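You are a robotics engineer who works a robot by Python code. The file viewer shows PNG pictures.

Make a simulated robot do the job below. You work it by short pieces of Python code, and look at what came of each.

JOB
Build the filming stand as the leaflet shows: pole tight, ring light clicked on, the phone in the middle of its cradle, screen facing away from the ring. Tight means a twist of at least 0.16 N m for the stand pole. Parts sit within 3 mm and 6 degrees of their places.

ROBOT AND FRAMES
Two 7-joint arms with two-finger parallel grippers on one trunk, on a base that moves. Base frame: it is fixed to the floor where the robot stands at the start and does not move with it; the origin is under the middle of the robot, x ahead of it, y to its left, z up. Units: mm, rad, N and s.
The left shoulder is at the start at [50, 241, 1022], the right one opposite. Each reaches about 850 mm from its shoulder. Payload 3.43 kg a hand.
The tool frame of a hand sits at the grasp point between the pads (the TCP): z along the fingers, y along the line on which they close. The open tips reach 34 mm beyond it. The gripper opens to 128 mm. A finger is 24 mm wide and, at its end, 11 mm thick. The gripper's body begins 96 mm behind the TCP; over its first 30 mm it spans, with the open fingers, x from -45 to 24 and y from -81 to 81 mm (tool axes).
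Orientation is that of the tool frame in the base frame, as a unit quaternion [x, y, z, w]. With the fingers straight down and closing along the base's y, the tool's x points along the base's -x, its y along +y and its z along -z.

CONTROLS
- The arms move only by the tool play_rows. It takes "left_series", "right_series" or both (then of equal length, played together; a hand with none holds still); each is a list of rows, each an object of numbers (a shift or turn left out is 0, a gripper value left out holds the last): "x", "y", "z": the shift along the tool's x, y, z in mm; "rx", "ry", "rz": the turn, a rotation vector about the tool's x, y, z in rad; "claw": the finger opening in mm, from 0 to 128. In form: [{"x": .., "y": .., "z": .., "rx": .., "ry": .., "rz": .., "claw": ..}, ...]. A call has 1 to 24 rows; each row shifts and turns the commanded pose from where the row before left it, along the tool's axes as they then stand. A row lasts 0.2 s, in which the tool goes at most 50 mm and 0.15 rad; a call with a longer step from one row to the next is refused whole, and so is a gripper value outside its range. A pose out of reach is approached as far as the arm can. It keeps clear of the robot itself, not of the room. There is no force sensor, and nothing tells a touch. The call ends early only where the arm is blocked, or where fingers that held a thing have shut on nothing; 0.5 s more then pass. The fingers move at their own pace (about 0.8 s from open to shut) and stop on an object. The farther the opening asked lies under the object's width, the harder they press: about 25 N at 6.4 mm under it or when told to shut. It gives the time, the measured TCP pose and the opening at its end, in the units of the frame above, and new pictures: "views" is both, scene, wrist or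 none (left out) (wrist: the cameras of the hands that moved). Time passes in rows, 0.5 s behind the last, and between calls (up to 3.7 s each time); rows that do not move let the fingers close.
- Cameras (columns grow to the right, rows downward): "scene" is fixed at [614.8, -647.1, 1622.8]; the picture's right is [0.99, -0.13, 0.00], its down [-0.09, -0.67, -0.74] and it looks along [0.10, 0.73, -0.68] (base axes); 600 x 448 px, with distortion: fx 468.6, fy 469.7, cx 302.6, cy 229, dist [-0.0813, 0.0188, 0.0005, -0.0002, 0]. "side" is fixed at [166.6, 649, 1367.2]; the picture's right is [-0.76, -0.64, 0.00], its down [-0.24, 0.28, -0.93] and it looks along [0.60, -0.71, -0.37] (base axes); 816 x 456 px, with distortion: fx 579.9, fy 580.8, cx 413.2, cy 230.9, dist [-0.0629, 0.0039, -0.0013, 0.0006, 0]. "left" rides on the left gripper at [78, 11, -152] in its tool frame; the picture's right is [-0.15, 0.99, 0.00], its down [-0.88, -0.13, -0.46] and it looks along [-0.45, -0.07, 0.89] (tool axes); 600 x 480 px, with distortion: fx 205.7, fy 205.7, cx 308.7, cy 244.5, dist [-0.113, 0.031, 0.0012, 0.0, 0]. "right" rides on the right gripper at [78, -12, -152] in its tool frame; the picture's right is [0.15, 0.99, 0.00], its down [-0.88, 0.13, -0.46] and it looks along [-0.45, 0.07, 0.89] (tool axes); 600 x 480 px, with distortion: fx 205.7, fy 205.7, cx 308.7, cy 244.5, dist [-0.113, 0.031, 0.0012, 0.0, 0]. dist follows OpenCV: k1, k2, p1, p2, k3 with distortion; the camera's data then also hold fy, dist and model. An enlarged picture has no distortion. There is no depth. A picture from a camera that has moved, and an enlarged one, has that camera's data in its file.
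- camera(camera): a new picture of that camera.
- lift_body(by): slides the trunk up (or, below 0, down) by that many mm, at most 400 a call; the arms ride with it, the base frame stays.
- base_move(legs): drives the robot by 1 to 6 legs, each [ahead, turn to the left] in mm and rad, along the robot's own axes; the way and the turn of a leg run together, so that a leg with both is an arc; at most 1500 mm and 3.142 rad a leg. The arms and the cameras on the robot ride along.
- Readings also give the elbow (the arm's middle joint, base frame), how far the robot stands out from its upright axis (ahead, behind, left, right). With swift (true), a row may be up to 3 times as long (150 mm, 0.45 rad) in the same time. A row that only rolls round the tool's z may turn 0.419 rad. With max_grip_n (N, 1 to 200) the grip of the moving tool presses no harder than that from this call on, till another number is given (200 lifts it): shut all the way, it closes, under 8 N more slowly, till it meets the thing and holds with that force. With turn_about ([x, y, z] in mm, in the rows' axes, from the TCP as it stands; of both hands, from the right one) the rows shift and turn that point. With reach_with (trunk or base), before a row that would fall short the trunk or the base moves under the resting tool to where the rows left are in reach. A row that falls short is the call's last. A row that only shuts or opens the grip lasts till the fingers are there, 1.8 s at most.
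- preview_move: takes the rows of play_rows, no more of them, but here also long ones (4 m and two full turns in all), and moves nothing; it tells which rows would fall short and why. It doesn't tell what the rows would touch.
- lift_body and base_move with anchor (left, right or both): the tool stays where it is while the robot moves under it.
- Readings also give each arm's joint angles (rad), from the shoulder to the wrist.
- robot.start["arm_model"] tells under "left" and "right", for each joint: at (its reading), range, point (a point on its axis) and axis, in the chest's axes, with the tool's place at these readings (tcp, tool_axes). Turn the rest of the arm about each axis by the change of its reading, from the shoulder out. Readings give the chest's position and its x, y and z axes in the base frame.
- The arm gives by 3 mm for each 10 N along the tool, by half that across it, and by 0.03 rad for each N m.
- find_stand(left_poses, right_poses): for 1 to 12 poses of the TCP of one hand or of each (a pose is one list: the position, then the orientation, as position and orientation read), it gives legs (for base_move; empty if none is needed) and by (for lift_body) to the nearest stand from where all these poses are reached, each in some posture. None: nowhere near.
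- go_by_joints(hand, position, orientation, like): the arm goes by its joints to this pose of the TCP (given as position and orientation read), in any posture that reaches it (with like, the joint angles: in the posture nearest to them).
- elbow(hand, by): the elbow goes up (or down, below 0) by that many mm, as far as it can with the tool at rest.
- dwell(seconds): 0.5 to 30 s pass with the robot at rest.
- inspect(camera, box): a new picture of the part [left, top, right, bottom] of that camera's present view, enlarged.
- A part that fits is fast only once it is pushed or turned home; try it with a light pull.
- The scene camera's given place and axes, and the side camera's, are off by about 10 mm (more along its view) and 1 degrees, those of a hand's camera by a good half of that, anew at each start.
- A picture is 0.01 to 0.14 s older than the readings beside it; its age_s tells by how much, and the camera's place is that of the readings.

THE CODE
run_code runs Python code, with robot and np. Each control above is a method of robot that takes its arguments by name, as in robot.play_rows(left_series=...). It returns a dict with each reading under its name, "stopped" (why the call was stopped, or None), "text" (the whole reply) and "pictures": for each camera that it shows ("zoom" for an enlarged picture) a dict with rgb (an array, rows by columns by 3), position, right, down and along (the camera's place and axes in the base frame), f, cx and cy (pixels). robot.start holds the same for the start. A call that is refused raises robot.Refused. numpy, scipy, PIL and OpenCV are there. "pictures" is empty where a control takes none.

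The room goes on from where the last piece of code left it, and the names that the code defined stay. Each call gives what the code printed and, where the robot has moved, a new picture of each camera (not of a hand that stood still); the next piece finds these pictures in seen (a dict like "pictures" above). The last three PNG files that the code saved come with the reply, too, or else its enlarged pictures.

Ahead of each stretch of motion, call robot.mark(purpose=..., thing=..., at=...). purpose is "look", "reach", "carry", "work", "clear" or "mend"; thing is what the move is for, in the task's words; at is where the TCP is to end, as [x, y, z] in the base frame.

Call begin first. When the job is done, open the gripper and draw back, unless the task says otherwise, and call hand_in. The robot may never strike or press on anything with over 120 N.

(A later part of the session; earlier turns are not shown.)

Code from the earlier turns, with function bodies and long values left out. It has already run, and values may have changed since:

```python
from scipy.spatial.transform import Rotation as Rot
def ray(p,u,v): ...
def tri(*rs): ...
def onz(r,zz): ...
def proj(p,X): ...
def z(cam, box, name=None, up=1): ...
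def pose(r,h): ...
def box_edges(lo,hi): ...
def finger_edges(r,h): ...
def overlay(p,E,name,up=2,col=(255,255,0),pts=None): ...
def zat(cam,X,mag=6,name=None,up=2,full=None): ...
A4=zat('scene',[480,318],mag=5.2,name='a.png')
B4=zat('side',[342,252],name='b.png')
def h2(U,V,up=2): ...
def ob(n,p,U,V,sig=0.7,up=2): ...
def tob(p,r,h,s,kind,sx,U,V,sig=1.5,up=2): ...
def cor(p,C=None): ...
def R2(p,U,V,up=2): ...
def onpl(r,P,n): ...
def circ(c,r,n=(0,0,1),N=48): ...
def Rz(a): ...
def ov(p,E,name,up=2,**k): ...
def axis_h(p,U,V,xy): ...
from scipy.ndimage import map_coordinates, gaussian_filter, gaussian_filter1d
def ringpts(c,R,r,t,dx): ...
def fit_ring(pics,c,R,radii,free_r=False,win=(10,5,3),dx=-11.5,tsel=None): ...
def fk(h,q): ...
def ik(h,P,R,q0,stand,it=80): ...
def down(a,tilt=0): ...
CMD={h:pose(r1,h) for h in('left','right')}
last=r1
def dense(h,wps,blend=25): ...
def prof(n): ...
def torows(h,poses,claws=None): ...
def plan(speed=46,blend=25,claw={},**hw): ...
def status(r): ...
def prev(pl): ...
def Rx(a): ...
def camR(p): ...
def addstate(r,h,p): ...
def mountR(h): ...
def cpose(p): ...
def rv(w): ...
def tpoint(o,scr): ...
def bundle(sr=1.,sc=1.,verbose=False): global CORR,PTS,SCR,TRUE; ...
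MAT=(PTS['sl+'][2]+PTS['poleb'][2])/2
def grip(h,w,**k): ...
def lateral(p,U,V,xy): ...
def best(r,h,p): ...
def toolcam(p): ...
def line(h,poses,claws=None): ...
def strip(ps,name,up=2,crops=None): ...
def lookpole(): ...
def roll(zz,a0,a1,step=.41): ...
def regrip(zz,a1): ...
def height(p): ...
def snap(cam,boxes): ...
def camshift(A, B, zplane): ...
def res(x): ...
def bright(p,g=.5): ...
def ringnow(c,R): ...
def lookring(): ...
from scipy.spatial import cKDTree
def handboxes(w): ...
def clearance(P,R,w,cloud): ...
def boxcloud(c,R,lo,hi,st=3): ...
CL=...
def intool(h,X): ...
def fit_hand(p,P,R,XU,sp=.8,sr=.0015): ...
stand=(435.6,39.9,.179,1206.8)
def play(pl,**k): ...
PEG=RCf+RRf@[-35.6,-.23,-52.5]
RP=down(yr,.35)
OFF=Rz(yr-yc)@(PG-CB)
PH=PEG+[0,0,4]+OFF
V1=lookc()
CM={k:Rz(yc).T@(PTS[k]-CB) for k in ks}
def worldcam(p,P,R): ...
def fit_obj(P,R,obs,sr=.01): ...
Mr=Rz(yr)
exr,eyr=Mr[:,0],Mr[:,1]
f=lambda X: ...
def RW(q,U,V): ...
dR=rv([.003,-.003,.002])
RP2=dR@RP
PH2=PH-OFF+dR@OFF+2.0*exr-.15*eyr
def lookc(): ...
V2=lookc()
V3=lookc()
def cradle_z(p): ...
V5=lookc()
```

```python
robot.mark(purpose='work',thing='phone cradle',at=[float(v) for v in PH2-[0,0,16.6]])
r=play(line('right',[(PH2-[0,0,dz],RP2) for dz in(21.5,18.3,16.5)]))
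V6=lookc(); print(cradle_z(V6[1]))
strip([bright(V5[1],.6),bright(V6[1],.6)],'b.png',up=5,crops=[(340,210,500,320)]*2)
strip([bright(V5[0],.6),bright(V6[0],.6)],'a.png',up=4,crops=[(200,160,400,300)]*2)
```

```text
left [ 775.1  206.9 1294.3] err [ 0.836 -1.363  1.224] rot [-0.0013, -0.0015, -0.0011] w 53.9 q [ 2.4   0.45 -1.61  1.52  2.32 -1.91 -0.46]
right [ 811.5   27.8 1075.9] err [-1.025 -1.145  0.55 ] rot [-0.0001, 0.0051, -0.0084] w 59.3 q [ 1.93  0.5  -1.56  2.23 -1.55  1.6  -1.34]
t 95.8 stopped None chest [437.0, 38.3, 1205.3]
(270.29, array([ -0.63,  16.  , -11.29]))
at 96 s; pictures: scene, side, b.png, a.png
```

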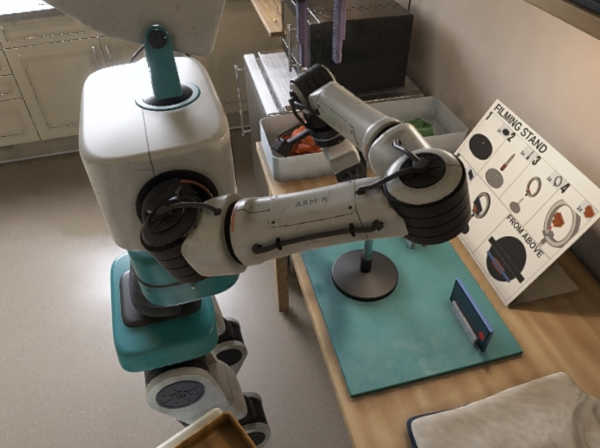

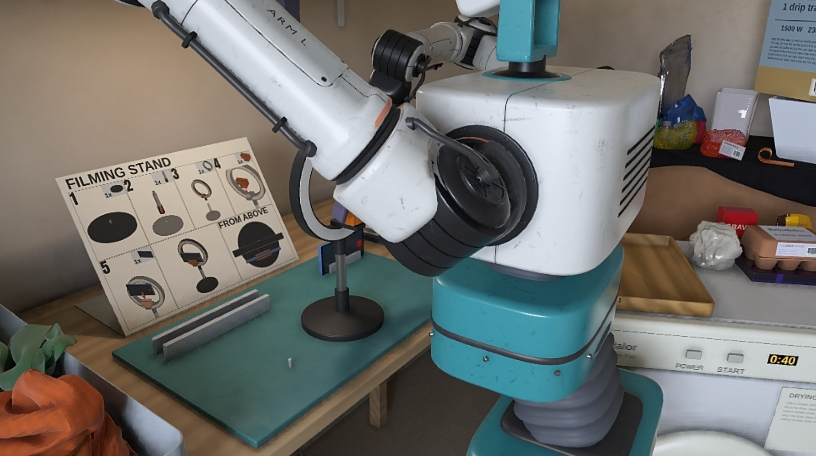

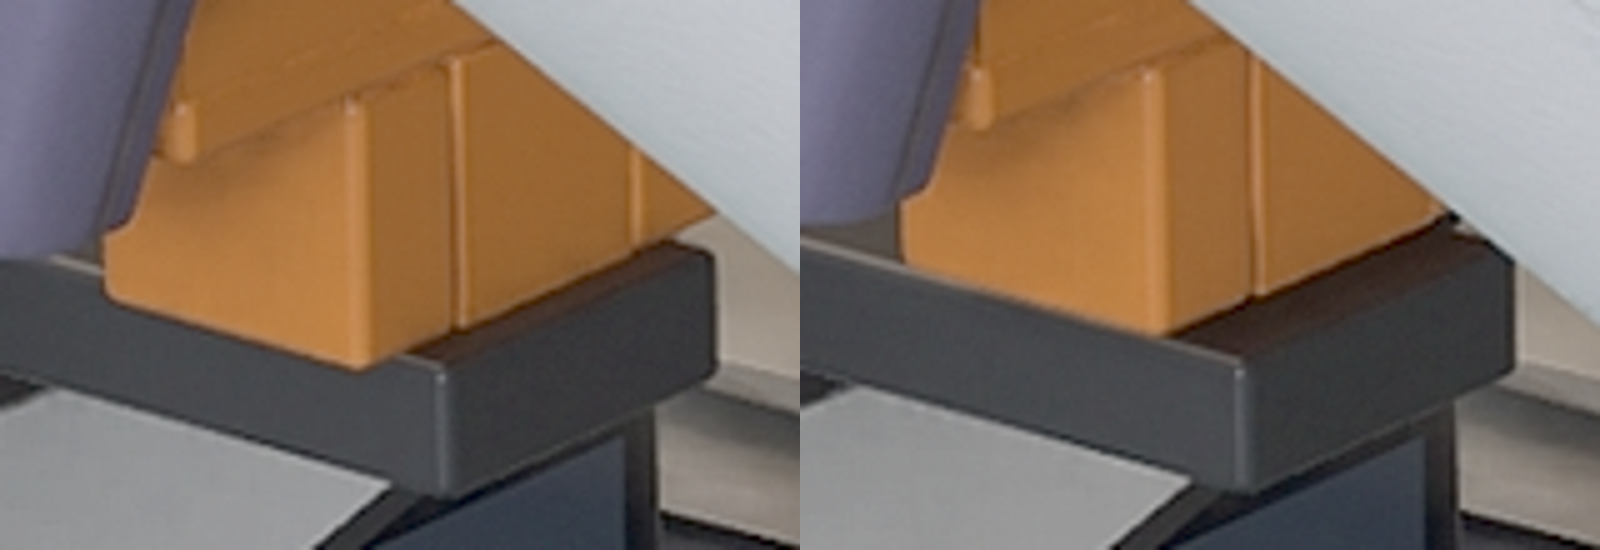

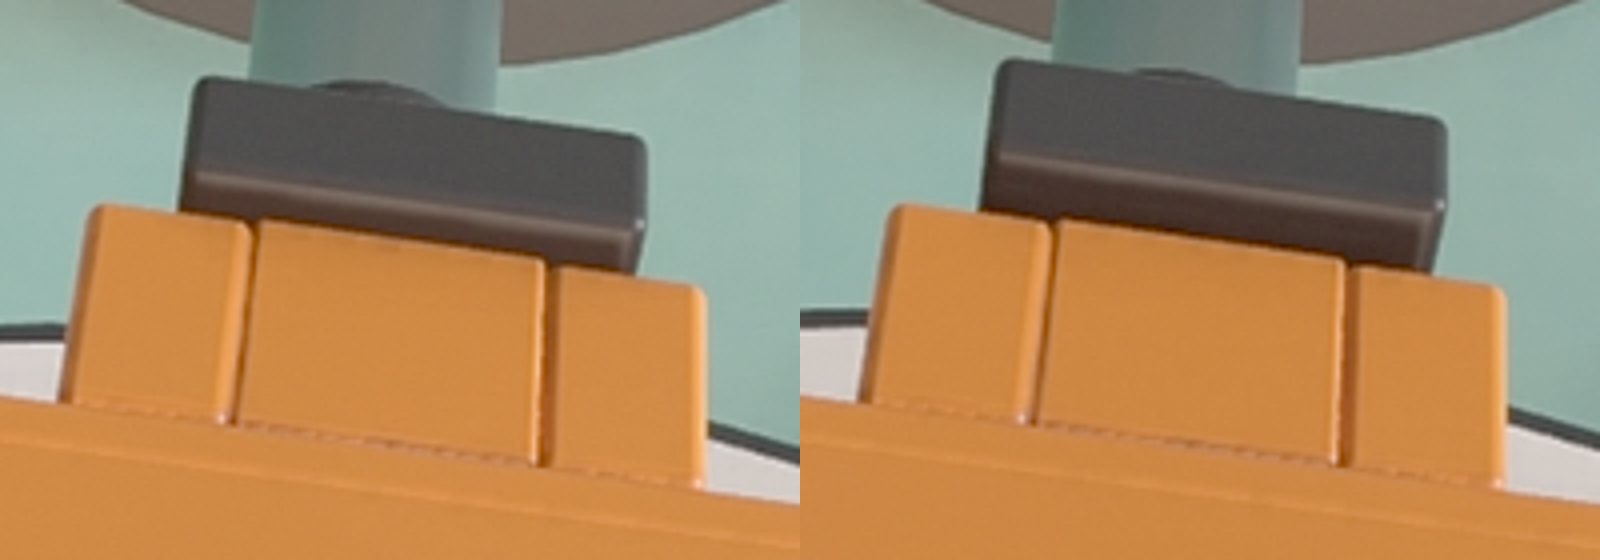

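```python
def edge_v(p,u,v0,v1,sign=-1,chan=None,w=2):
    im=p['rgb'].astype(float); g=(im.mean(2) if chan is None else im[...,0]-im[...,2])[v0:v1,u-w:u+w+1].mean(1); d=sign*gaussian_filter1d(g,.8,order=1);k=d.argmax()
    return v0+k+0.5*(d[k-1]-d[k+1])/(d[k-1]-2*d[k]+d[k+1])
for p in(V1[2],V2[1]):
    print('peg foot +y',[f(onpl(ray(cor(p),u,edge_v(p,u,259,274)),PEG+7*eyr,eyr)) for u in(403,408,412)])
    print('peg foot front',[f(onpl(ray(cor(p),u,edge_v(p,u,254,274)),PEG-3.7*exr,exr)) for u in(426,434,442)])
for p in(V3[1],V5[1],V6[1]):
    print('cradle +y',[f(onpl(ray(cor(p),u,edge_v(p,u,262,290)),PEG+16*eyr,eyr)) for u in(376,390,404)])
    print('cradle front',[f(onpl(ray(cor(p),u,edge_v(p,u,250,286)),PEG-9.7*exr,exr)) for u in(440,450,458)])
strip([bright(V1[2],.6),bright(V3[1],.6)],'b.png',up=6,crops=[(355,215,495,315)]*2)
```

```text
peg foot +y [array([  1.52,   7.  , -12.88]), array([ -0.29,   7.  , -12.88]), array([ -1.74,   7.  , -12.88])]
peg foot front [array([ -3.7 ,   3.35, -13.11]), array([ -3.7 ,  -0.1 , -13.08]), array([ -3.7 ,  -3.56, -13.1 ])]
peg foot +y [array([  1.51,   7.  , -12.85]), array([ -0.3 ,   7.  , -12.82]), array([ -1.74,   7.  , -12.82])]
peg foot front [array([ -3.7 ,   3.34, -12.8 ]), array([ -3.7 ,  -0.11, -12.79]), array([ -3.7 ,  -3.57, -12.84])]
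cradle +y [array([  3.58,  16.  , -13.02]), array([ -1.47,  16.  , -13.03]), array([ -6.49,  16.  , -13.06])]
cradle front [array([ -9.7 ,   4.51, -12.99]), array([ -9.7 ,   0.2 , -13.03]), array([ -9.7 ,  -3.27, -13.02])]
cradle +y [array([  3.59,  16.  , -13.13]), array([ -1.46,  16.  , -13.15]), array([ -6.48,  16.  , -13.21])]
cradle front [array([ -9.7 ,   4.51, -13.21]), array([ -9.7 ,   0.2 , -13.19]), array([ -9.7 ,  -3.27, -13.19])]
cradle +y [array([  3.53,  16.  , -11.5 ]), array([ -1.53,  16.  , -11.36]), array([ -6.55,  16.  , -11.39])]
cradle front [array([ -9.7 ,   4.44, -11.26]), array([ -9.7 ,   0.14, -11.27]), array([ -9.7 ,  -3.33, -11.31])]
at 96 s; pictures: b.png
```

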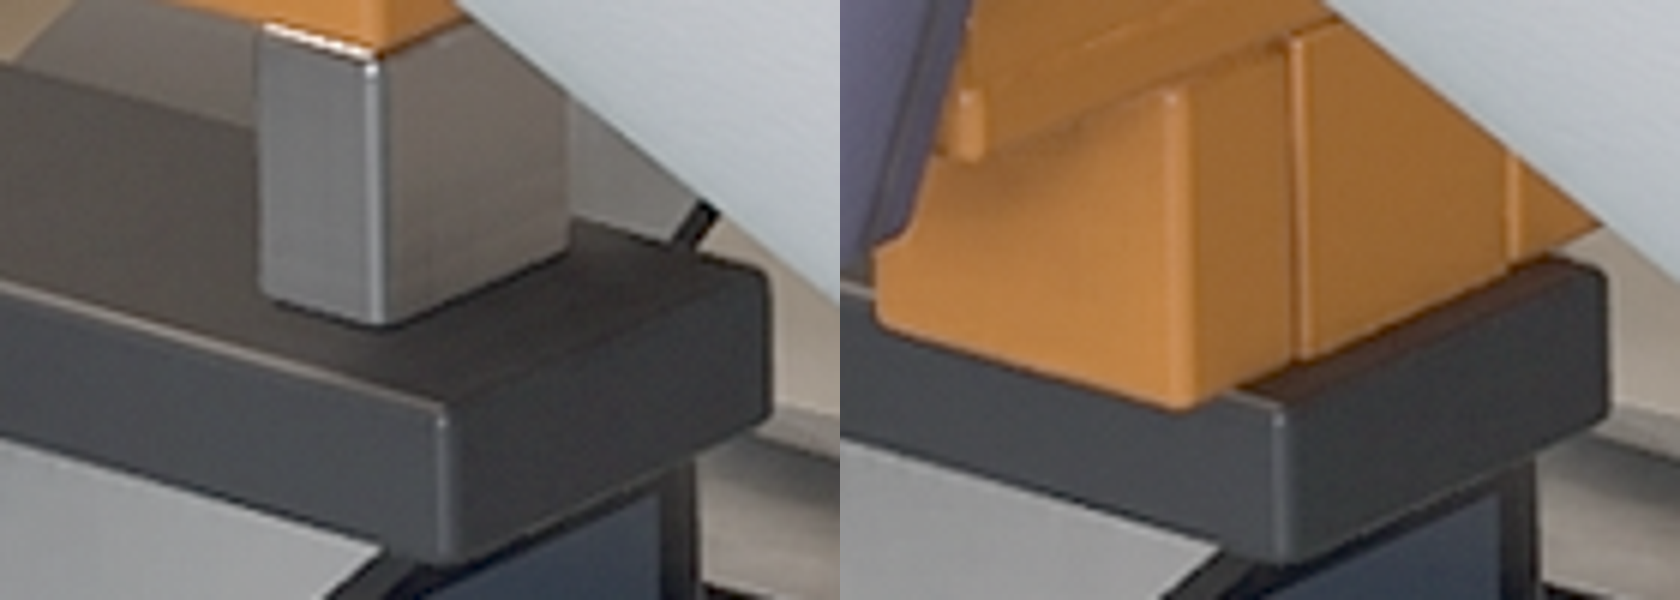

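```python
robot.mark(purpose='work',thing='phone cradle',at=[float(v) for v in PH2-[0,0,18]])
r=play(line('right',[(PH2-[0,0,dz],RP2) for dz in(13,9,5,1.5,1.5,4,7,10,13,15.5,17.6)]),quiet=True)
V7=lookc(); print('cmd 17.6',cradle_z(V7[1]))
assert cradle_z(V7[1])[1][2]<-10
r=play(line('right',[(PH2-[0,0,dz],RP2) for dz in(20.5,23.5,26.5)]))
V8=lookc(); print('pressed',cradle_z(V8[1]))
r=play(line('right',[(PH2-[0,0,dz],RP2) for dz in(22.5,19.5,18.2,17.4)]))
V9=lookc(); print('cmd 17.4',cradle_z(V9[1]))
strip([bright(V[1],.6) for V in(V7,V8,V9)],'b.png',up=3.5,crops=[(340,210,500,320)]*3)
```

```text
cmd 17.6 (273.62, array([ -0.59,  16.  , -12.28]))
left [ 774.   206.7 1293.8] err [-0.264 -1.563  0.724] rot [-0.0013, -0.0015, -0.0011] w 53.9 q [ 2.4   0.45 -1.61  1.52  2.32 -1.91 -0.46]
right [ 810.2   28.  1072.7] err [-2.325 -0.945  7.35 ] rot [0.0022, -0.001, -0.008] w 59.3 q [ 1.92  0.49 -1.56  2.23 -1.56  1.6  -1.33]
t 99.0 stopped None chest [435.0, 39.0, 1205.4]
pressed (277.15, array([ -0.55,  16.  , -13.33]))
left [ 775.5  207.1 1293.7] err [ 1.236 -1.163  0.624] rot [-0.0013, -0.0015, -0.0011] w 53.9 q [ 2.4   0.45 -1.61  1.52  2.32 -1.91 -0.46]
right [ 810.6   29.  1074.4] err [-1.925  0.055 -0.05 ] rot [-0.0005, 0.0051, -0.0064] w 59.3 q [ 1.92  0.5  -1.56  2.23 -1.55  1.61 -1.34]
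t 100.1 stopped None chest [436.5, 38.9, 1205.2]
cmd 17.4 (274.04, array([ -0.59,  16.  , -12.4 ]))
at 100 s; pictures: scene, side, a.png, b.png
```

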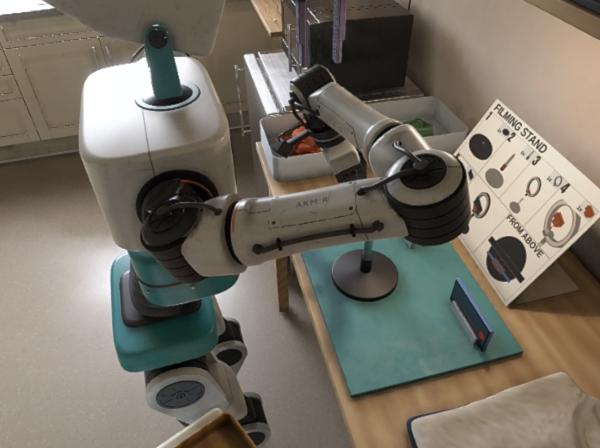

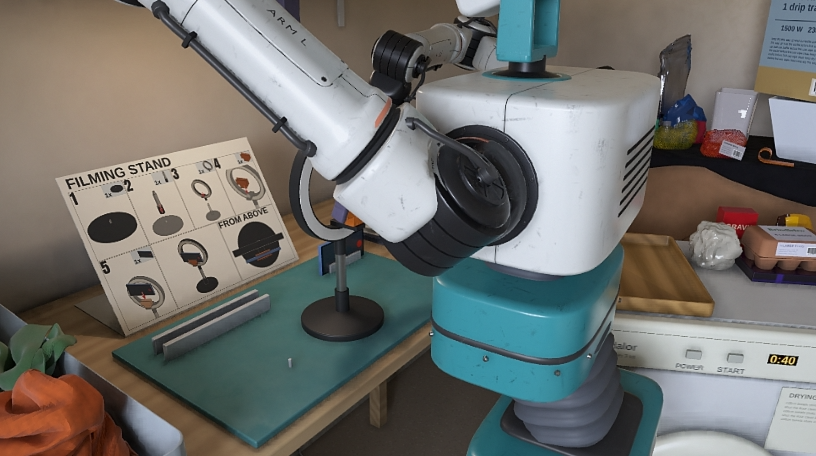

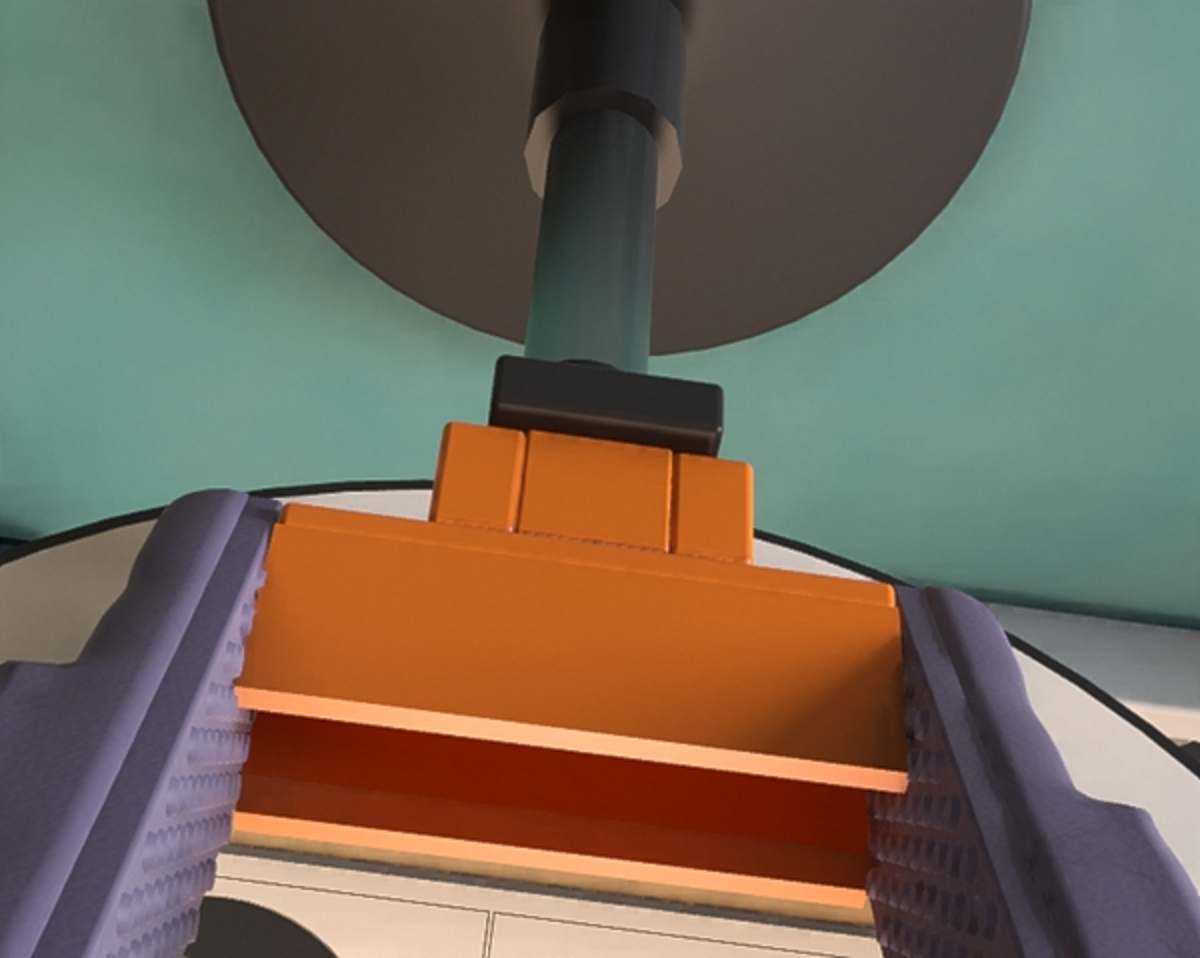

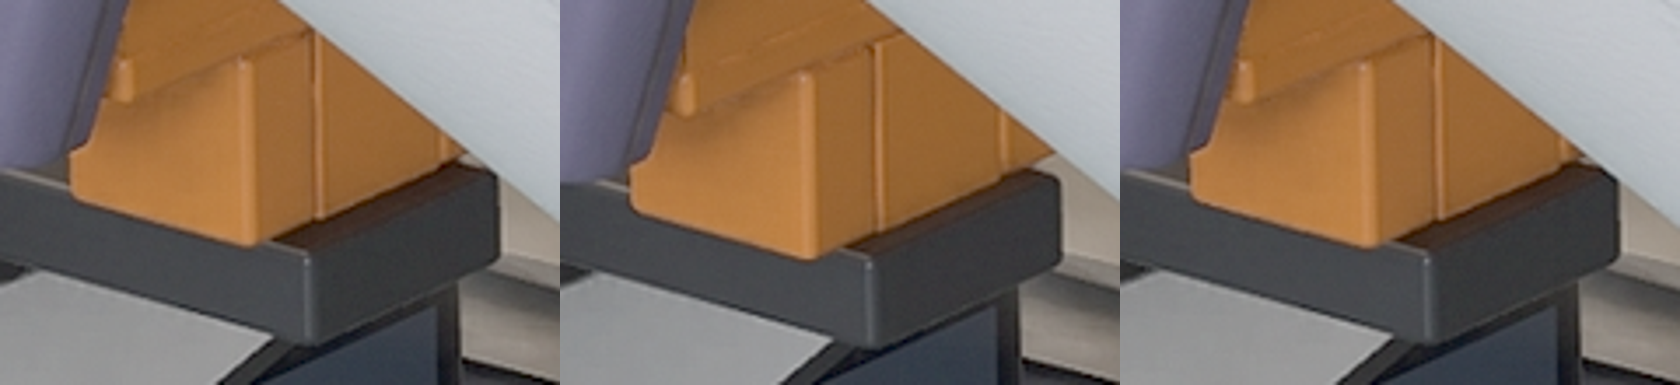

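```python
d=(PTS['phT+']+PTS['phB+']-PTS['phT-']-PTS['phB-'])/2; yp=np.arctan2(-d[0],d[1]); Mp=Rz(yp)
sc0=np.mean([PTS[k] for k in('phT+','phT-','phB+','phB-')],0); print(np.degrees(yp),sc0,Mp.T@(PTS['dot']-sc0))
tb=[tri(R2(A4,375,34),R2(B4,531,378)),tri(R2(A4,738,579),R2(B4,1040,148))]
print([(Mp.T@(t[0]-sc0),t[1]) for t in tb],[Mp.T@(PTS[k]-sc0) for k in('phT+','phT-','phB+','phB-')])
PB=np.r_[(sc0+4.4*Mp[:,0])[:2],MAT]
aP=yp-np.pi/2; RF=down(aP); PF=PB+[0,0,73]
CL['cradle']=boxcloud(PEG-[0,0,14],Mr,[-9.5,-30,0],[9.5,30,41.5]); CL['phone']=boxcloud(PB,Mp,[-4.5,-70,0],[4.5,70,67])
save=CMD['right']; P0=PH2-[0,0,18.8]; CMD['right']=(P0,RP2)
pl=plan(speed=44,blend=28,right=[(P0-62*RP2[:,2],RP2),([800,-100,1135],down(-.35,.2)),([905,-175,1085],down(-.95,.06)),(PF+[0,0,80],RF),(PF+[0,0,10],RF)])
CMD['right']=save
pl['right'][1][5]['claw']=34.
prev(pl); q=np.array(last['right_joint angles'])
for i,(P,R) in enumerate(pl['right'][0]):
    q,e=ik('right',P,R,q,stand); print(P.round(),q[[3,5,6]].round(2),{k:round(min(clearance(P,R,w,CL[k]) for w in((84,) if i<5 else(84,34)))) for k in('ring','cradle','phone')})
```

```text
5.82435918816544 [1026.299 -130.03   865.747] [ -0.391 -53.079   0.108]
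[(array([ 7.767, 69.435, 33.556]), [0.05, 0.05]), (array([  8.129, -69.178,  33.691]), [0.3, 0.3])] [array([ 0.019, 68.6  , 32.704]), array([ -0.059, -68.701,  32.623]), array([ -0.019,  68.637, -32.628]), array([  0.059, -68.537, -32.699])]
17 rows every row is in reach
[ 805.   28. 1093.] [ 2.23  1.46 -1.36] {'ring': 22, 'cradle': 12, 'phone': 252}
[ 794.   20. 1126.] [ 2.22  1.45 -1.39] {'ring': 31, 'cradle': 27, 'phone': 282}
[ 794.  -10. 1132.] [ 2.23  1.48 -1.36] {'ring': 37, 'cradle': 32, 'phone': 289}
[ 796.  -44. 1133.] [ 2.25  1.52 -1.33] {'ring': 35, 'cradle': 32, 'phone': 289}
[ 799.  -78. 1134.] [ 2.26  1.56 -1.31] {'ring': 21, 'cradle': 40, 'phone': 279}
[ 809. -105. 1131.] [ 2.24  1.6  -1.29] {'ring': 7, 'cradle': 61, 'phone': 265}
[ 830. -122. 1121.] [ 2.18  1.61 -1.26] {'ring': 3, 'cradle': 78, 'phone': 241}
[ 853. -138. 1110.] [ 2.11  1.62 -1.24] {'ring': 20, 'cradle': 103, 'phone': 218}
[ 875. -153. 1099.] [ 2.03  1.62 -1.21] {'ring': 50, 'cradle': 133, 'phone': 197}
[ 897. -168. 1088.] [ 1.94  1.62 -1.18] {'ring': 61, 'cradle': 163, 'phone': 175}
[ 925. -168. 1069.] [ 1.83  1.59 -1.12] {'ring': 53, 'cradle': 162, 'phone': 146}
[ 956. -157. 1044.] [ 1.7   1.55 -1.04] {'ring': 42, 'cradle': 146, 'phone': 113}
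[ 987. -145. 1020.] [ 1.56  1.51 -0.97] {'ring': 59, 'cradle': 145, 'phone': 86}
[1018. -134.  994.] [ 1.39  1.48 -0.91] {'ring': 92, 'cradle': 162, 'phone': 61}
[1031. -130.  958.] [ 1.32  1.44 -0.89] {'ring': 100, 'cradle': 167, 'phone': 28}
[1031. -130.  930.] [ 1.31  1.41 -0.89] {'ring': 101, 'cradle': 164, 'phone': 12}
[1031. -130.  915.] [ 1.3   1.4  -0.89] {'ring': 102, 'cradle': 164, 'phone': 12}
at 100 s; pictures: scene, side
```

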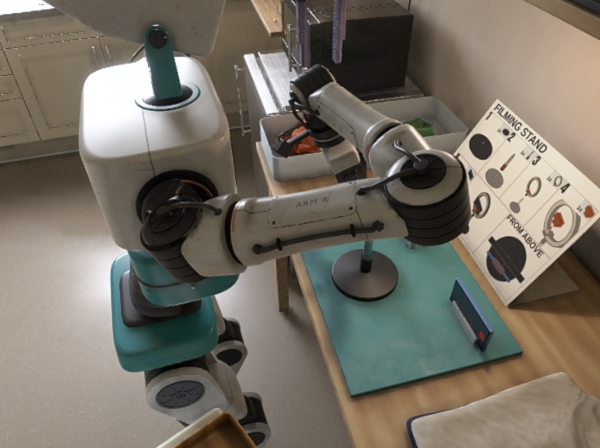

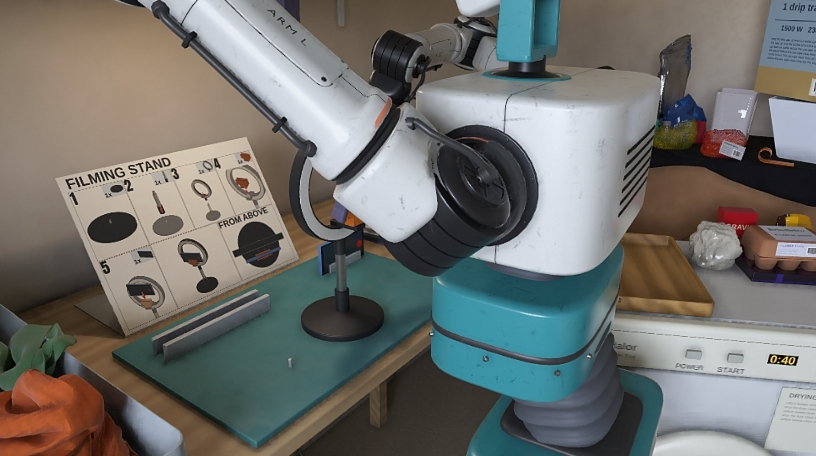

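```python
CMD['right']=(P0,RP2)
pl=plan(speed=44,blend=28,right=[(P0-64*RP2[:,2],RP2),([795,-135,1140],down(-.35,.2)),([905,-188,1085],down(-.95,.06)),(PF+[0,0,80],RF),(PF+[0,0,10],RF)])
CMD['right']=save
pl['right'][1][4]['claw']=34.
q=np.array(last['right_joint angles']);out=[]
for i,(P,R) in enumerate(pl['right'][0]):
    q,e=ik('right',P,R,q,stand); out.append([q[3]]+[round(min(clearance(P,R,w,CL[k]) for w in((84,) if i<4 else(84,34)))) for k in('ring','cradle','phone')])
out=np.array(out); print(out.T); assert out[1:,1].min()>=22 and out[:,0].max()<2.45
robot.mark(purpose='clear',thing='phone cradle',at=[float(v) for v in P0])
r=play(line('right',[(P0,RP2)]*2,[None,84]),quiet=True)
robot.mark(purpose='reach',thing='phone',at=[float(v) for v in PF])
r14=play(pl)
X1=zat('right',[308,235],mag=2.6,name='a.png')
X2=zat('scene',PEG+[0,0,10],name='b.png');X3=zat('side',PEG,name='c.png')
print(proj(cor(toolcam(X1)),np.array([intool('right',PTS[k]) for k in('phT+','phT-','phB+','phB-')]))*2+.5)
```

```text
[[  2.227   2.224   2.254   2.287   2.301   2.278   2.213   2.134   2.045   1.946   1.835   1.707   1.561   1.397   1.319   1.31    1.302]
 [ 22.     31.     39.     36.     25.     31.     31.     43.     64.     71.     60.     48.     59.     93.    100.    101.    102.   ]
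 [ 12.     28.     35.     37.     63.     91.    105.    123.    147.    174.    167.    150.    147.    162.    167.    164.    164.   ]
 [252.    283.    292.    291.    284.    274.    249.    224.    200.    177.    147.    114.     87.     61.     28.     12.     12.   ]]
left [ 775.7  207.1 1293.4] err [ 1.436 -1.163  0.324] rot [-0.0013, -0.0015, -0.0011] w 53.9 q [ 2.4   0.45 -1.61  1.52  2.32 -1.91 -0.46]
right [1029.9 -132.   916. ] err [-0.777 -2.417  0.821] rot [-0.0015, 0.0013, -0.0041] w 34.2 q [ 1.54  0.7  -1.7   1.31 -1.55  1.42 -0.88]
t 104.9 stopped None chest [436.4, 39.3, 1206.5]
[[618.7   111.707]
 [523.003 782.173]
 [613.289  86.672]
 [539.428 622.131]]
at 105 s; pictures: scene, right, side, a.png, b.png, c.png
```

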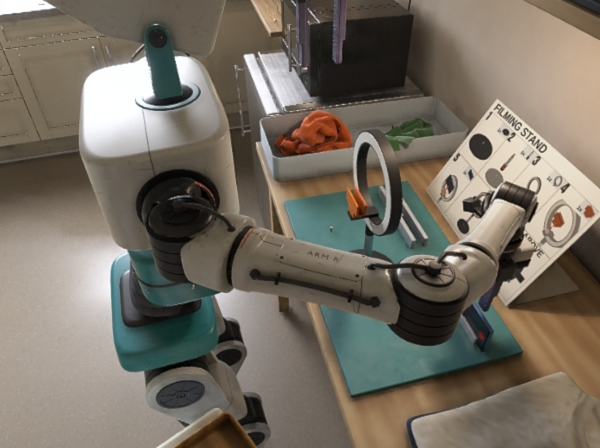

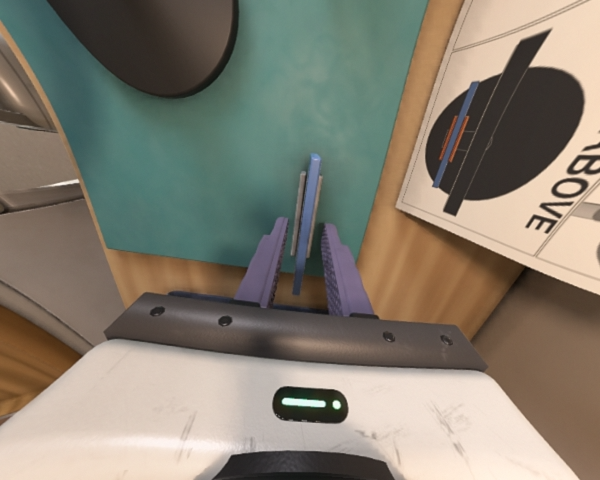

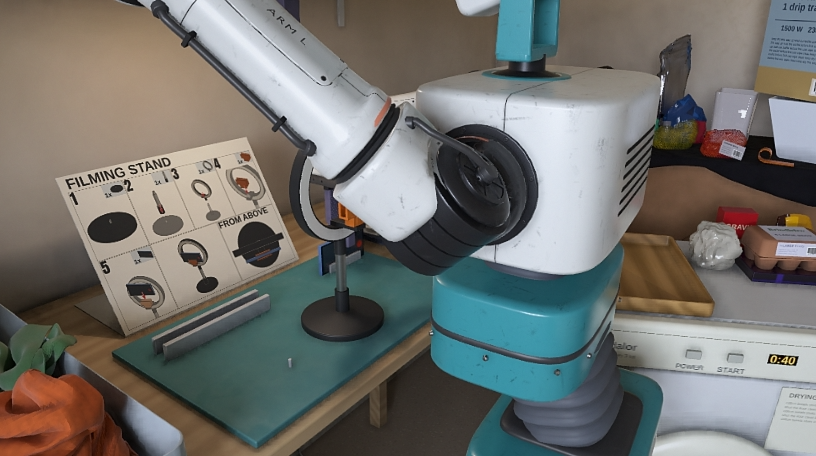

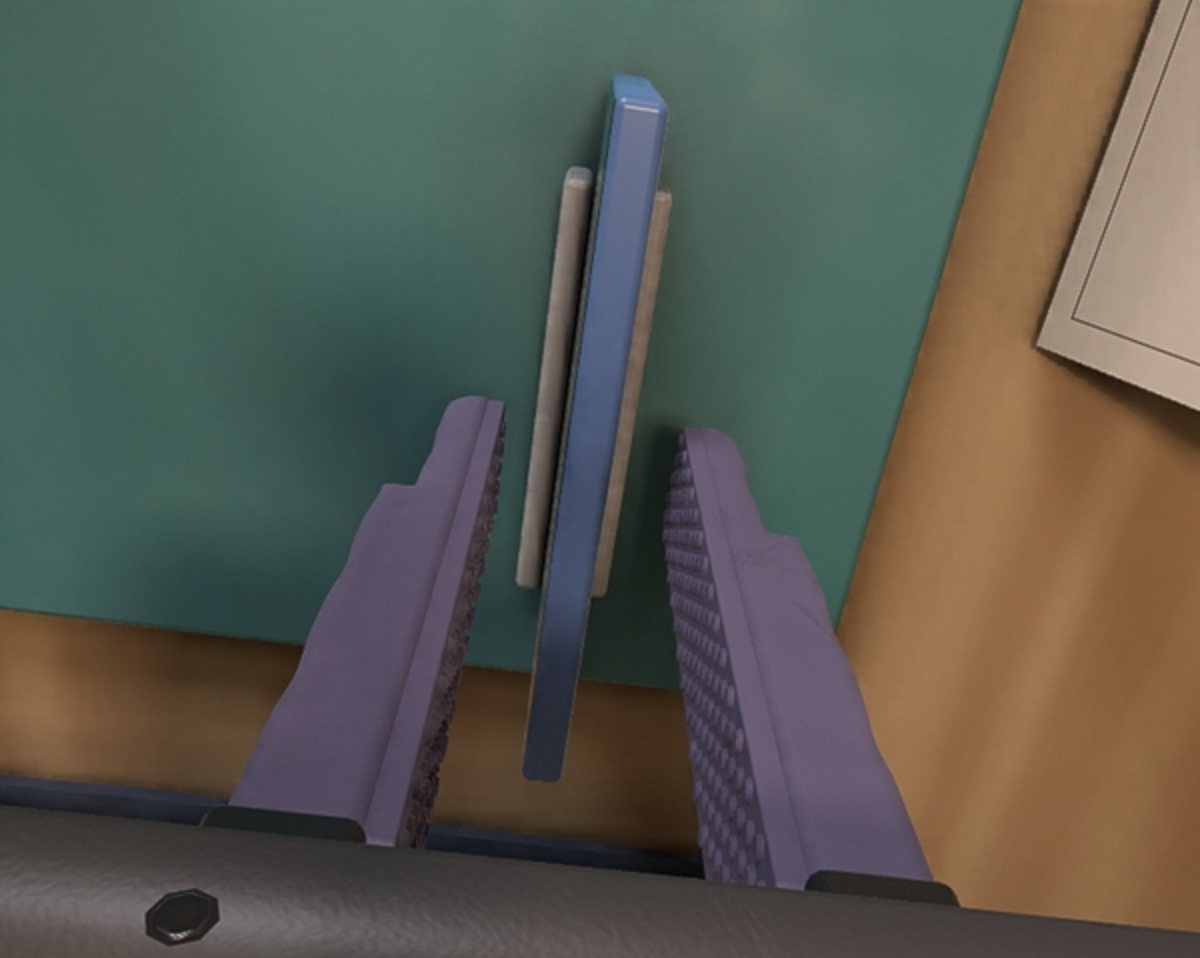

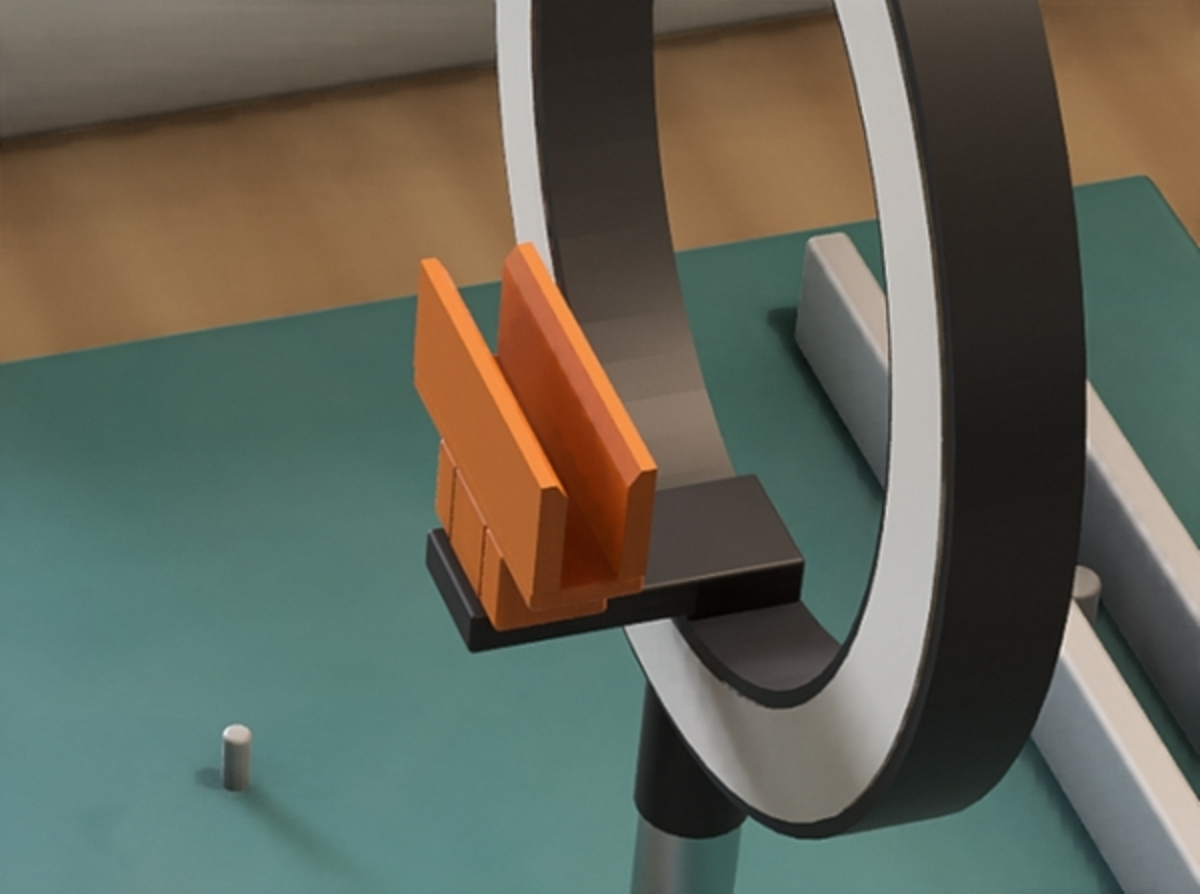

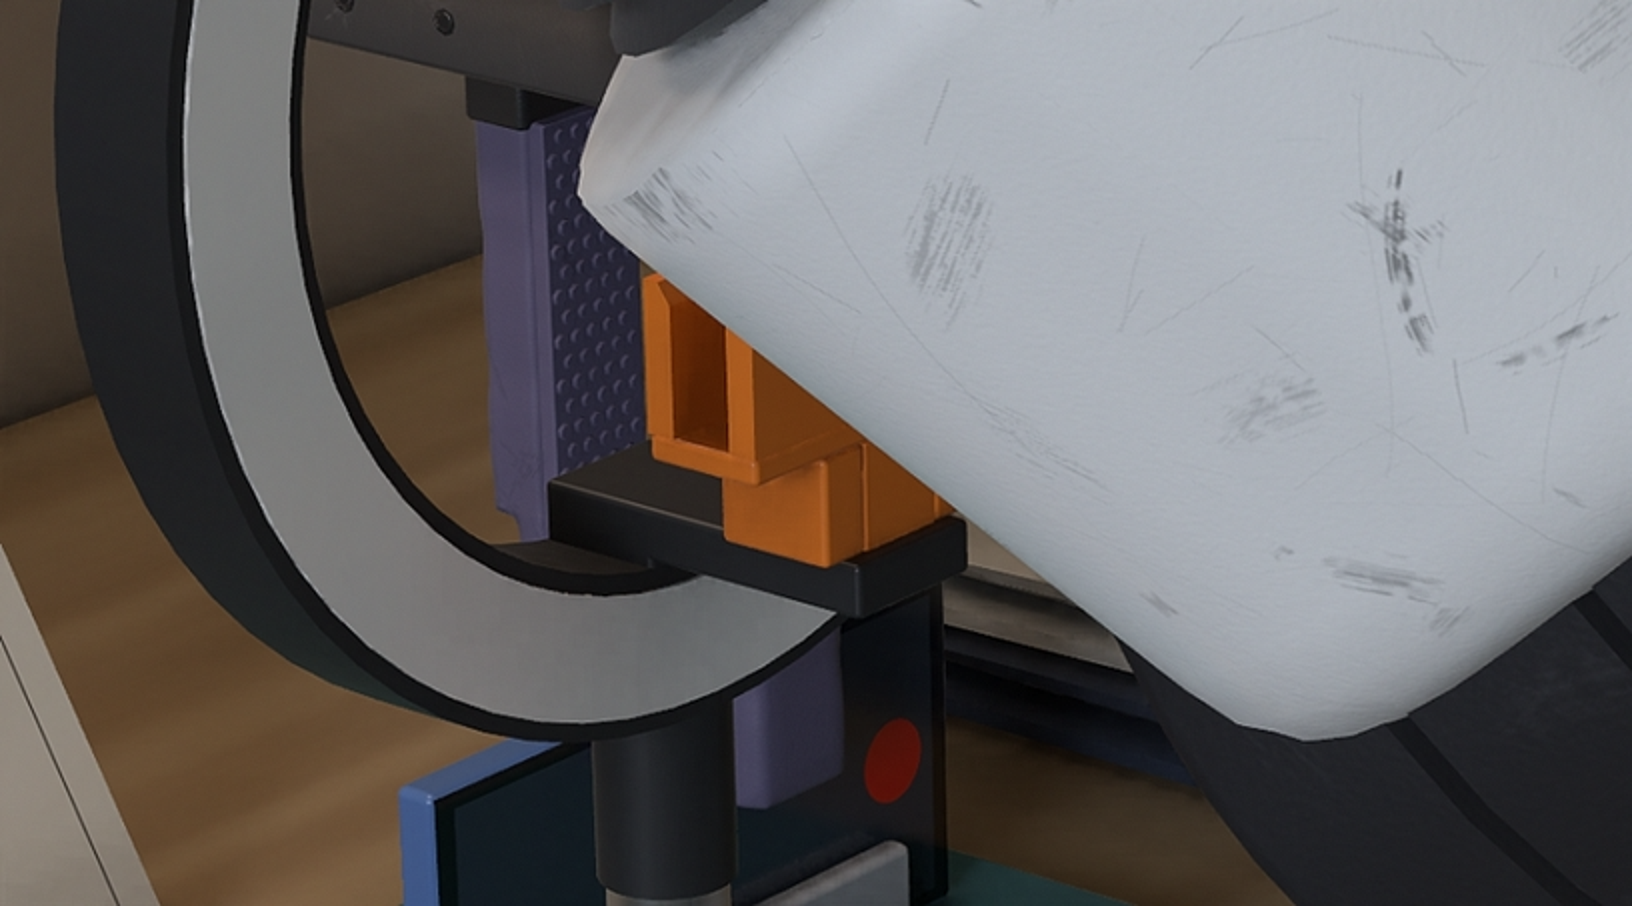

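```python
qa,qb=cor(X2),cor(X3)
CP_,CR_=fit_obj(PEG-[0,0,14],Mr,[(qa,CM['crF+'],(420,260)),(qa,CM['crF-'],(542,490)),(qa,CM['crB+'],(532,241)),(qa,CM['crB-'],(657,470)),(qb,CM['crB+'],(643,279)),(qb,CM['sF+'],(828,567)),(qb,CM['sB+'],(723,538)),(qa,CM['sl-'],(478,599)),(qa,CM['sl+'],(449,540))])
print(CP_,cradle_z(X3))
Pt,Rt=fit_hand(X1,*best(r14,'right',X1),[(PB+Mp@[0,69.5,67.2],(642,105)),(PB+Mp@[0,-69.7,67],(541.5,780.5)),(PTS['lf0'],(1072,318)),(PB+Mp@[0,69.9,.5],(630,75))])
print(Pt-CMD['right'][0],Rot.from_matrix(Rt@RF.T).as_rotvec()); CMD['right']=(Pt-[0,0,.6],Rt)
robot.mark(purpose='reach',thing='phone',at=[float(v) for v in PF])
r=play(line('right',[(PF+[0,0,3],RF),(PF,RF),(PF,RF)],[20,None,0]))
X4=zat('right',[308,235],mag=2.4)
robot.mark(purpose='carry',thing='phone',at=[float(v) for v in PF+[0,0,32]])
r15=play(line('right',[(PF+[0,0,dz],RF) for dz in(2,5,9,14,21,32)]))
X5=zat('right',[308,235],mag=2.4)
strip([X4,X5],'a.png',up=2,crops=[(150,0,450,479)]*2)
```

```text
obj [ 0.161 -0.525  0.841] [-0.0007, 0.0016, 0.0011] res [ 0.1  0.9 -0.3 -0.1 -0.4  1.6  0.4 -0.4 -0.1 -1.  -0.9 -0.   0.5  0.5  0.4 -0.8 -0.6 -0.4]
[ 817.643   29.233 1026.927] (276.61, array([ -0.56,  16.  , -13.17]))
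fit [1.278 1.009 0.841] [-0.0011, -0.0002, -0.0002] res [ 0.2 -1.8  0.1  1.2 -0.6 -0.3  0.9  1.5]
[ 0.758 -0.833  1.39 ] [-0.002  0.001 -0.004]
left [ 775.7  207.  1293.4] err [ 1.436 -1.263  0.324] rot [-0.0013, -0.0015, -0.0011] w 53.9 q [ 2.4   0.45 -1.61  1.52  2.32 -1.91 -0.46]
right [1028.7 -130.8  904.5] err [-1.977 -1.217 -0.679] rot [-0.0015, 0.0013, -0.0041] w 8.6 q [ 1.52  0.7  -1.71  1.31 -1.56  1.4  -0.88]
t 106.0 stopped None chest [436.4, 39.2, 1206.5]
left [ 775.8  207.  1293.4] err [ 1.536 -1.263  0.324] rot [-0.0013, -0.0015, -0.0011] w 53.9 q [ 2.4   0.45 -1.61  1.52  2.32 -1.91 -0.46]
right [1028.4 -129.7  935.8] err [-2.277 -0.117 -1.379] rot [-0.0015, 0.0013, -0.0041] w 8.6 q [ 1.6   0.7  -1.72  1.32 -1.52  1.45 -0.88]
t 107.6 stopped None chest [436.2, 40.0, 1205.6]
at 108 s; pictures: scene, right, side, a.png
```

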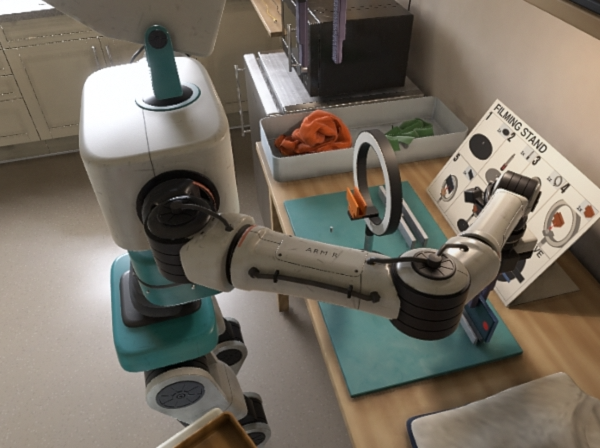

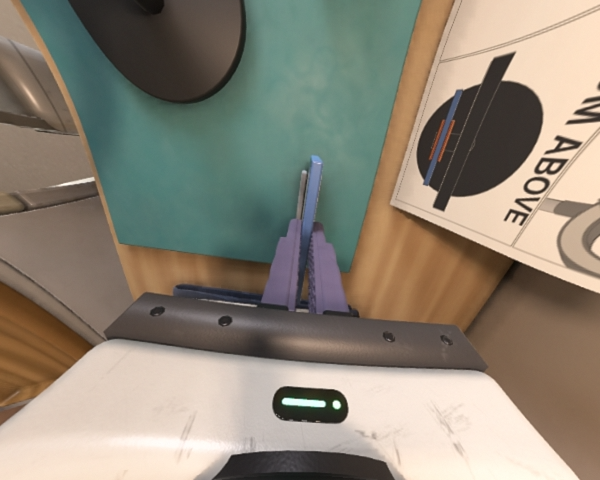

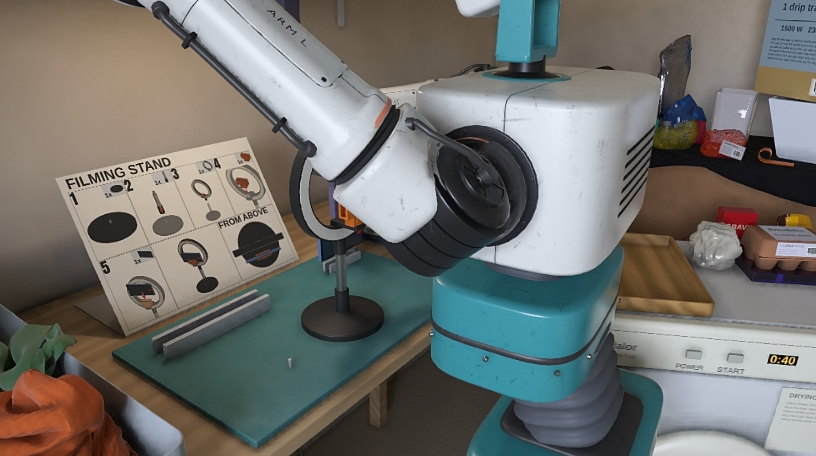

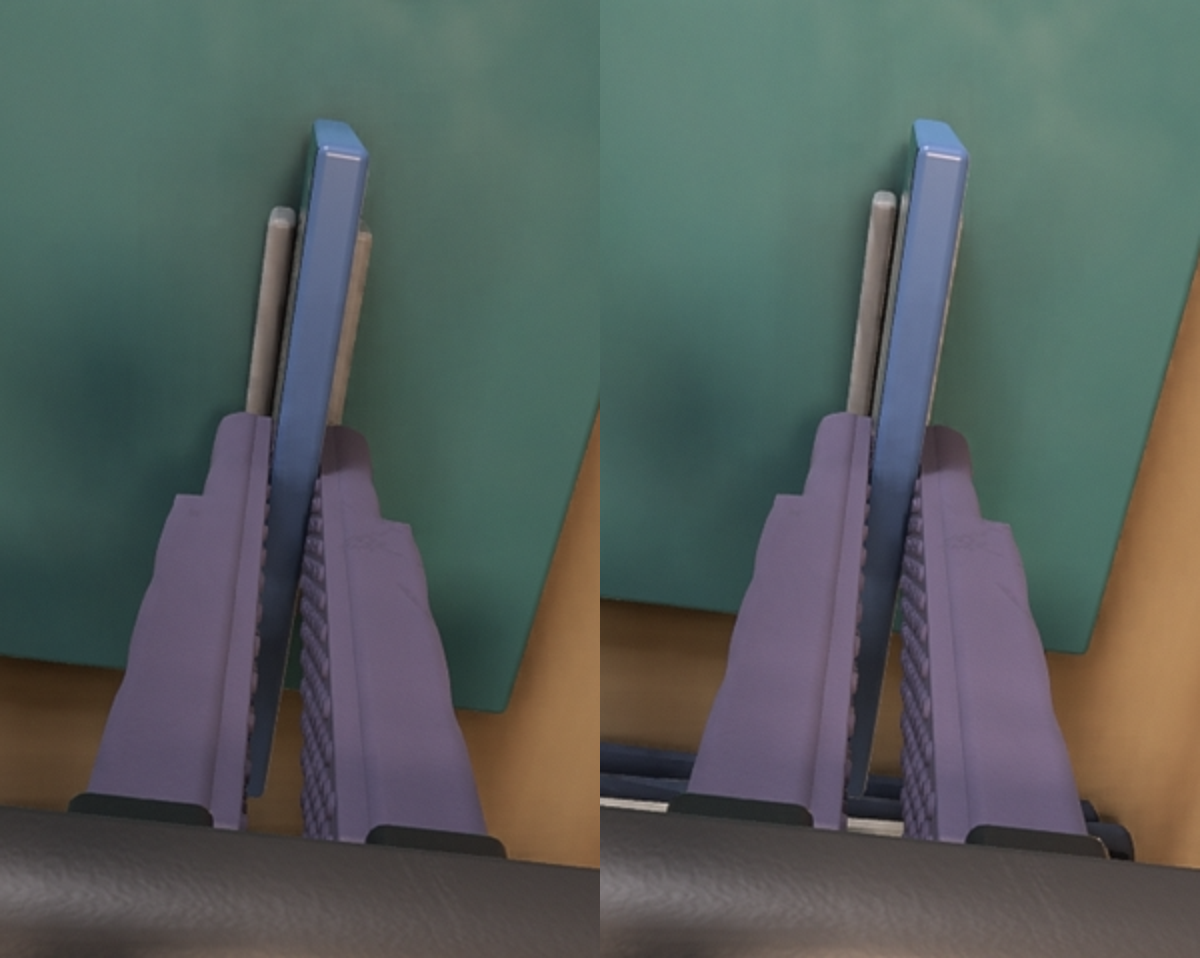

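```python
ycr=np.arctan2(CR_[1,0],CR_[0,0]); RH=down(ycr-np.pi/2); CC=np.r_[CP_[:2]+[0,.2],1026.6]
PHV=CC+[0,0,41.5+5+73]-2.5*exr
pl=plan(speed=36,blend=28,right=[([985,-162,1035],RF),([880,-182,1135],RF),([803,-152,1168],RH),([788,-40,1170],RH),([793,24,1162],RH),(PHV,RH)]); prev(pl)
tree=cKDTree(np.vstack([CL['ring'],CL['cradle']])); Pl,Rl=pose(last,'left'); LH=np.vstack([boxcloud(Pl,Rl,a,b,8) for a,b in handboxes(54)])
q=np.array(last['right_joint angles']); out=[]
for P,R in pl['right'][0]:
    q,e=ik('right',P,R,q,stand); out.append([*P.round(),q[3].round(2),q[5].round(2),round(clearance(P,R,9,CL['ring'])),round(tree.query(CL['phone']-PF+P)[0].min()),round(clearance(P,R,9,LH))])
out=np.array(out);print(out)
assert out[:,3].max()<2.45 and out[:-2,5].min()>15 and out[:-2,6].min()>12 and out[:,7].min()>30
robot.mark(purpose='carry',thing='phone',at=[float(v) for v in PHV])
r16=play(pl)
Y1=zat('right',[308,215],mag=2.6,name='a.png');Y2=zat('side',PEG+[0,15,25],name='b.png');Y3=zat('left',PEG+[0,0,45],mag=4.5,name='c.png')
```

```text
17 rows every row is in reach
[[1023.   -135.    953.      1.36    1.45   97.    162.    316.  ]
 [1009.   -145.    984.      1.45    1.49   91.    140.    306.  ]
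 [ 994.   -155.   1015.      1.52    1.52   83.    121.    299.  ]
 [ 975.   -163.   1043.      1.6     1.56   74.    100.    293.  ]
 [ 951.   -169.   1068.      1.69    1.59   70.     76.    287.  ]
 [ 925.   -173.   1092.      1.78    1.63   80.     56.    279.  ]
 [ 899.   -178.   1117.      1.85    1.67  101.     46.    267.  ]
 [ 872.   -177.   1137.      1.92    1.7    99.     42.    255.  ]
 [ 842.   -167.   1151.      2.      1.72   88.     33.    239.  ]
 [ 813.   -153.   1164.      2.07    1.73   80.     46.    219.  ]
 [ 799.   -125.   1168.      2.09    1.69   64.     55.    190.  ]
 [ 795.    -90.   1169.      2.07    1.64   47.     39.    155.  ]
 [ 790.    -55.   1170.      2.03    1.6    40.     36.    121.  ]
 [ 790.    -19.   1167.      1.98    1.56   36.     33.     89.  ]
 [ 795.     13.   1161.      1.91    1.53   27.     23.     66.  ]
 [ 807.     26.   1152.      1.86    1.51   14.     12.     66.  ]
 [ 815.     29.   1146.      1.84    1.5     5.      6.     68.  ]]
left [ 775.7  206.9 1293.4] err [ 1.436 -1.363  0.324] rot [-0.0013, -0.0015, -0.0011] w 53.9 q [ 2.4   0.45 -1.61  1.52  2.32 -1.9  -0.46]
right [ 813.9   28.2 1144.9] err [-1.257 -0.972 -1.2  ] rot [0.0027, 0.003, 0.0005] w 8.6 q [ 2.05  0.48 -1.54  1.85 -1.09  1.69 -0.1 ]
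t 111.5 stopped None chest [436.0, 40.1, 1206.9]
at 111 s; pictures: scene, right, side, a.png, b.png, c.png
```

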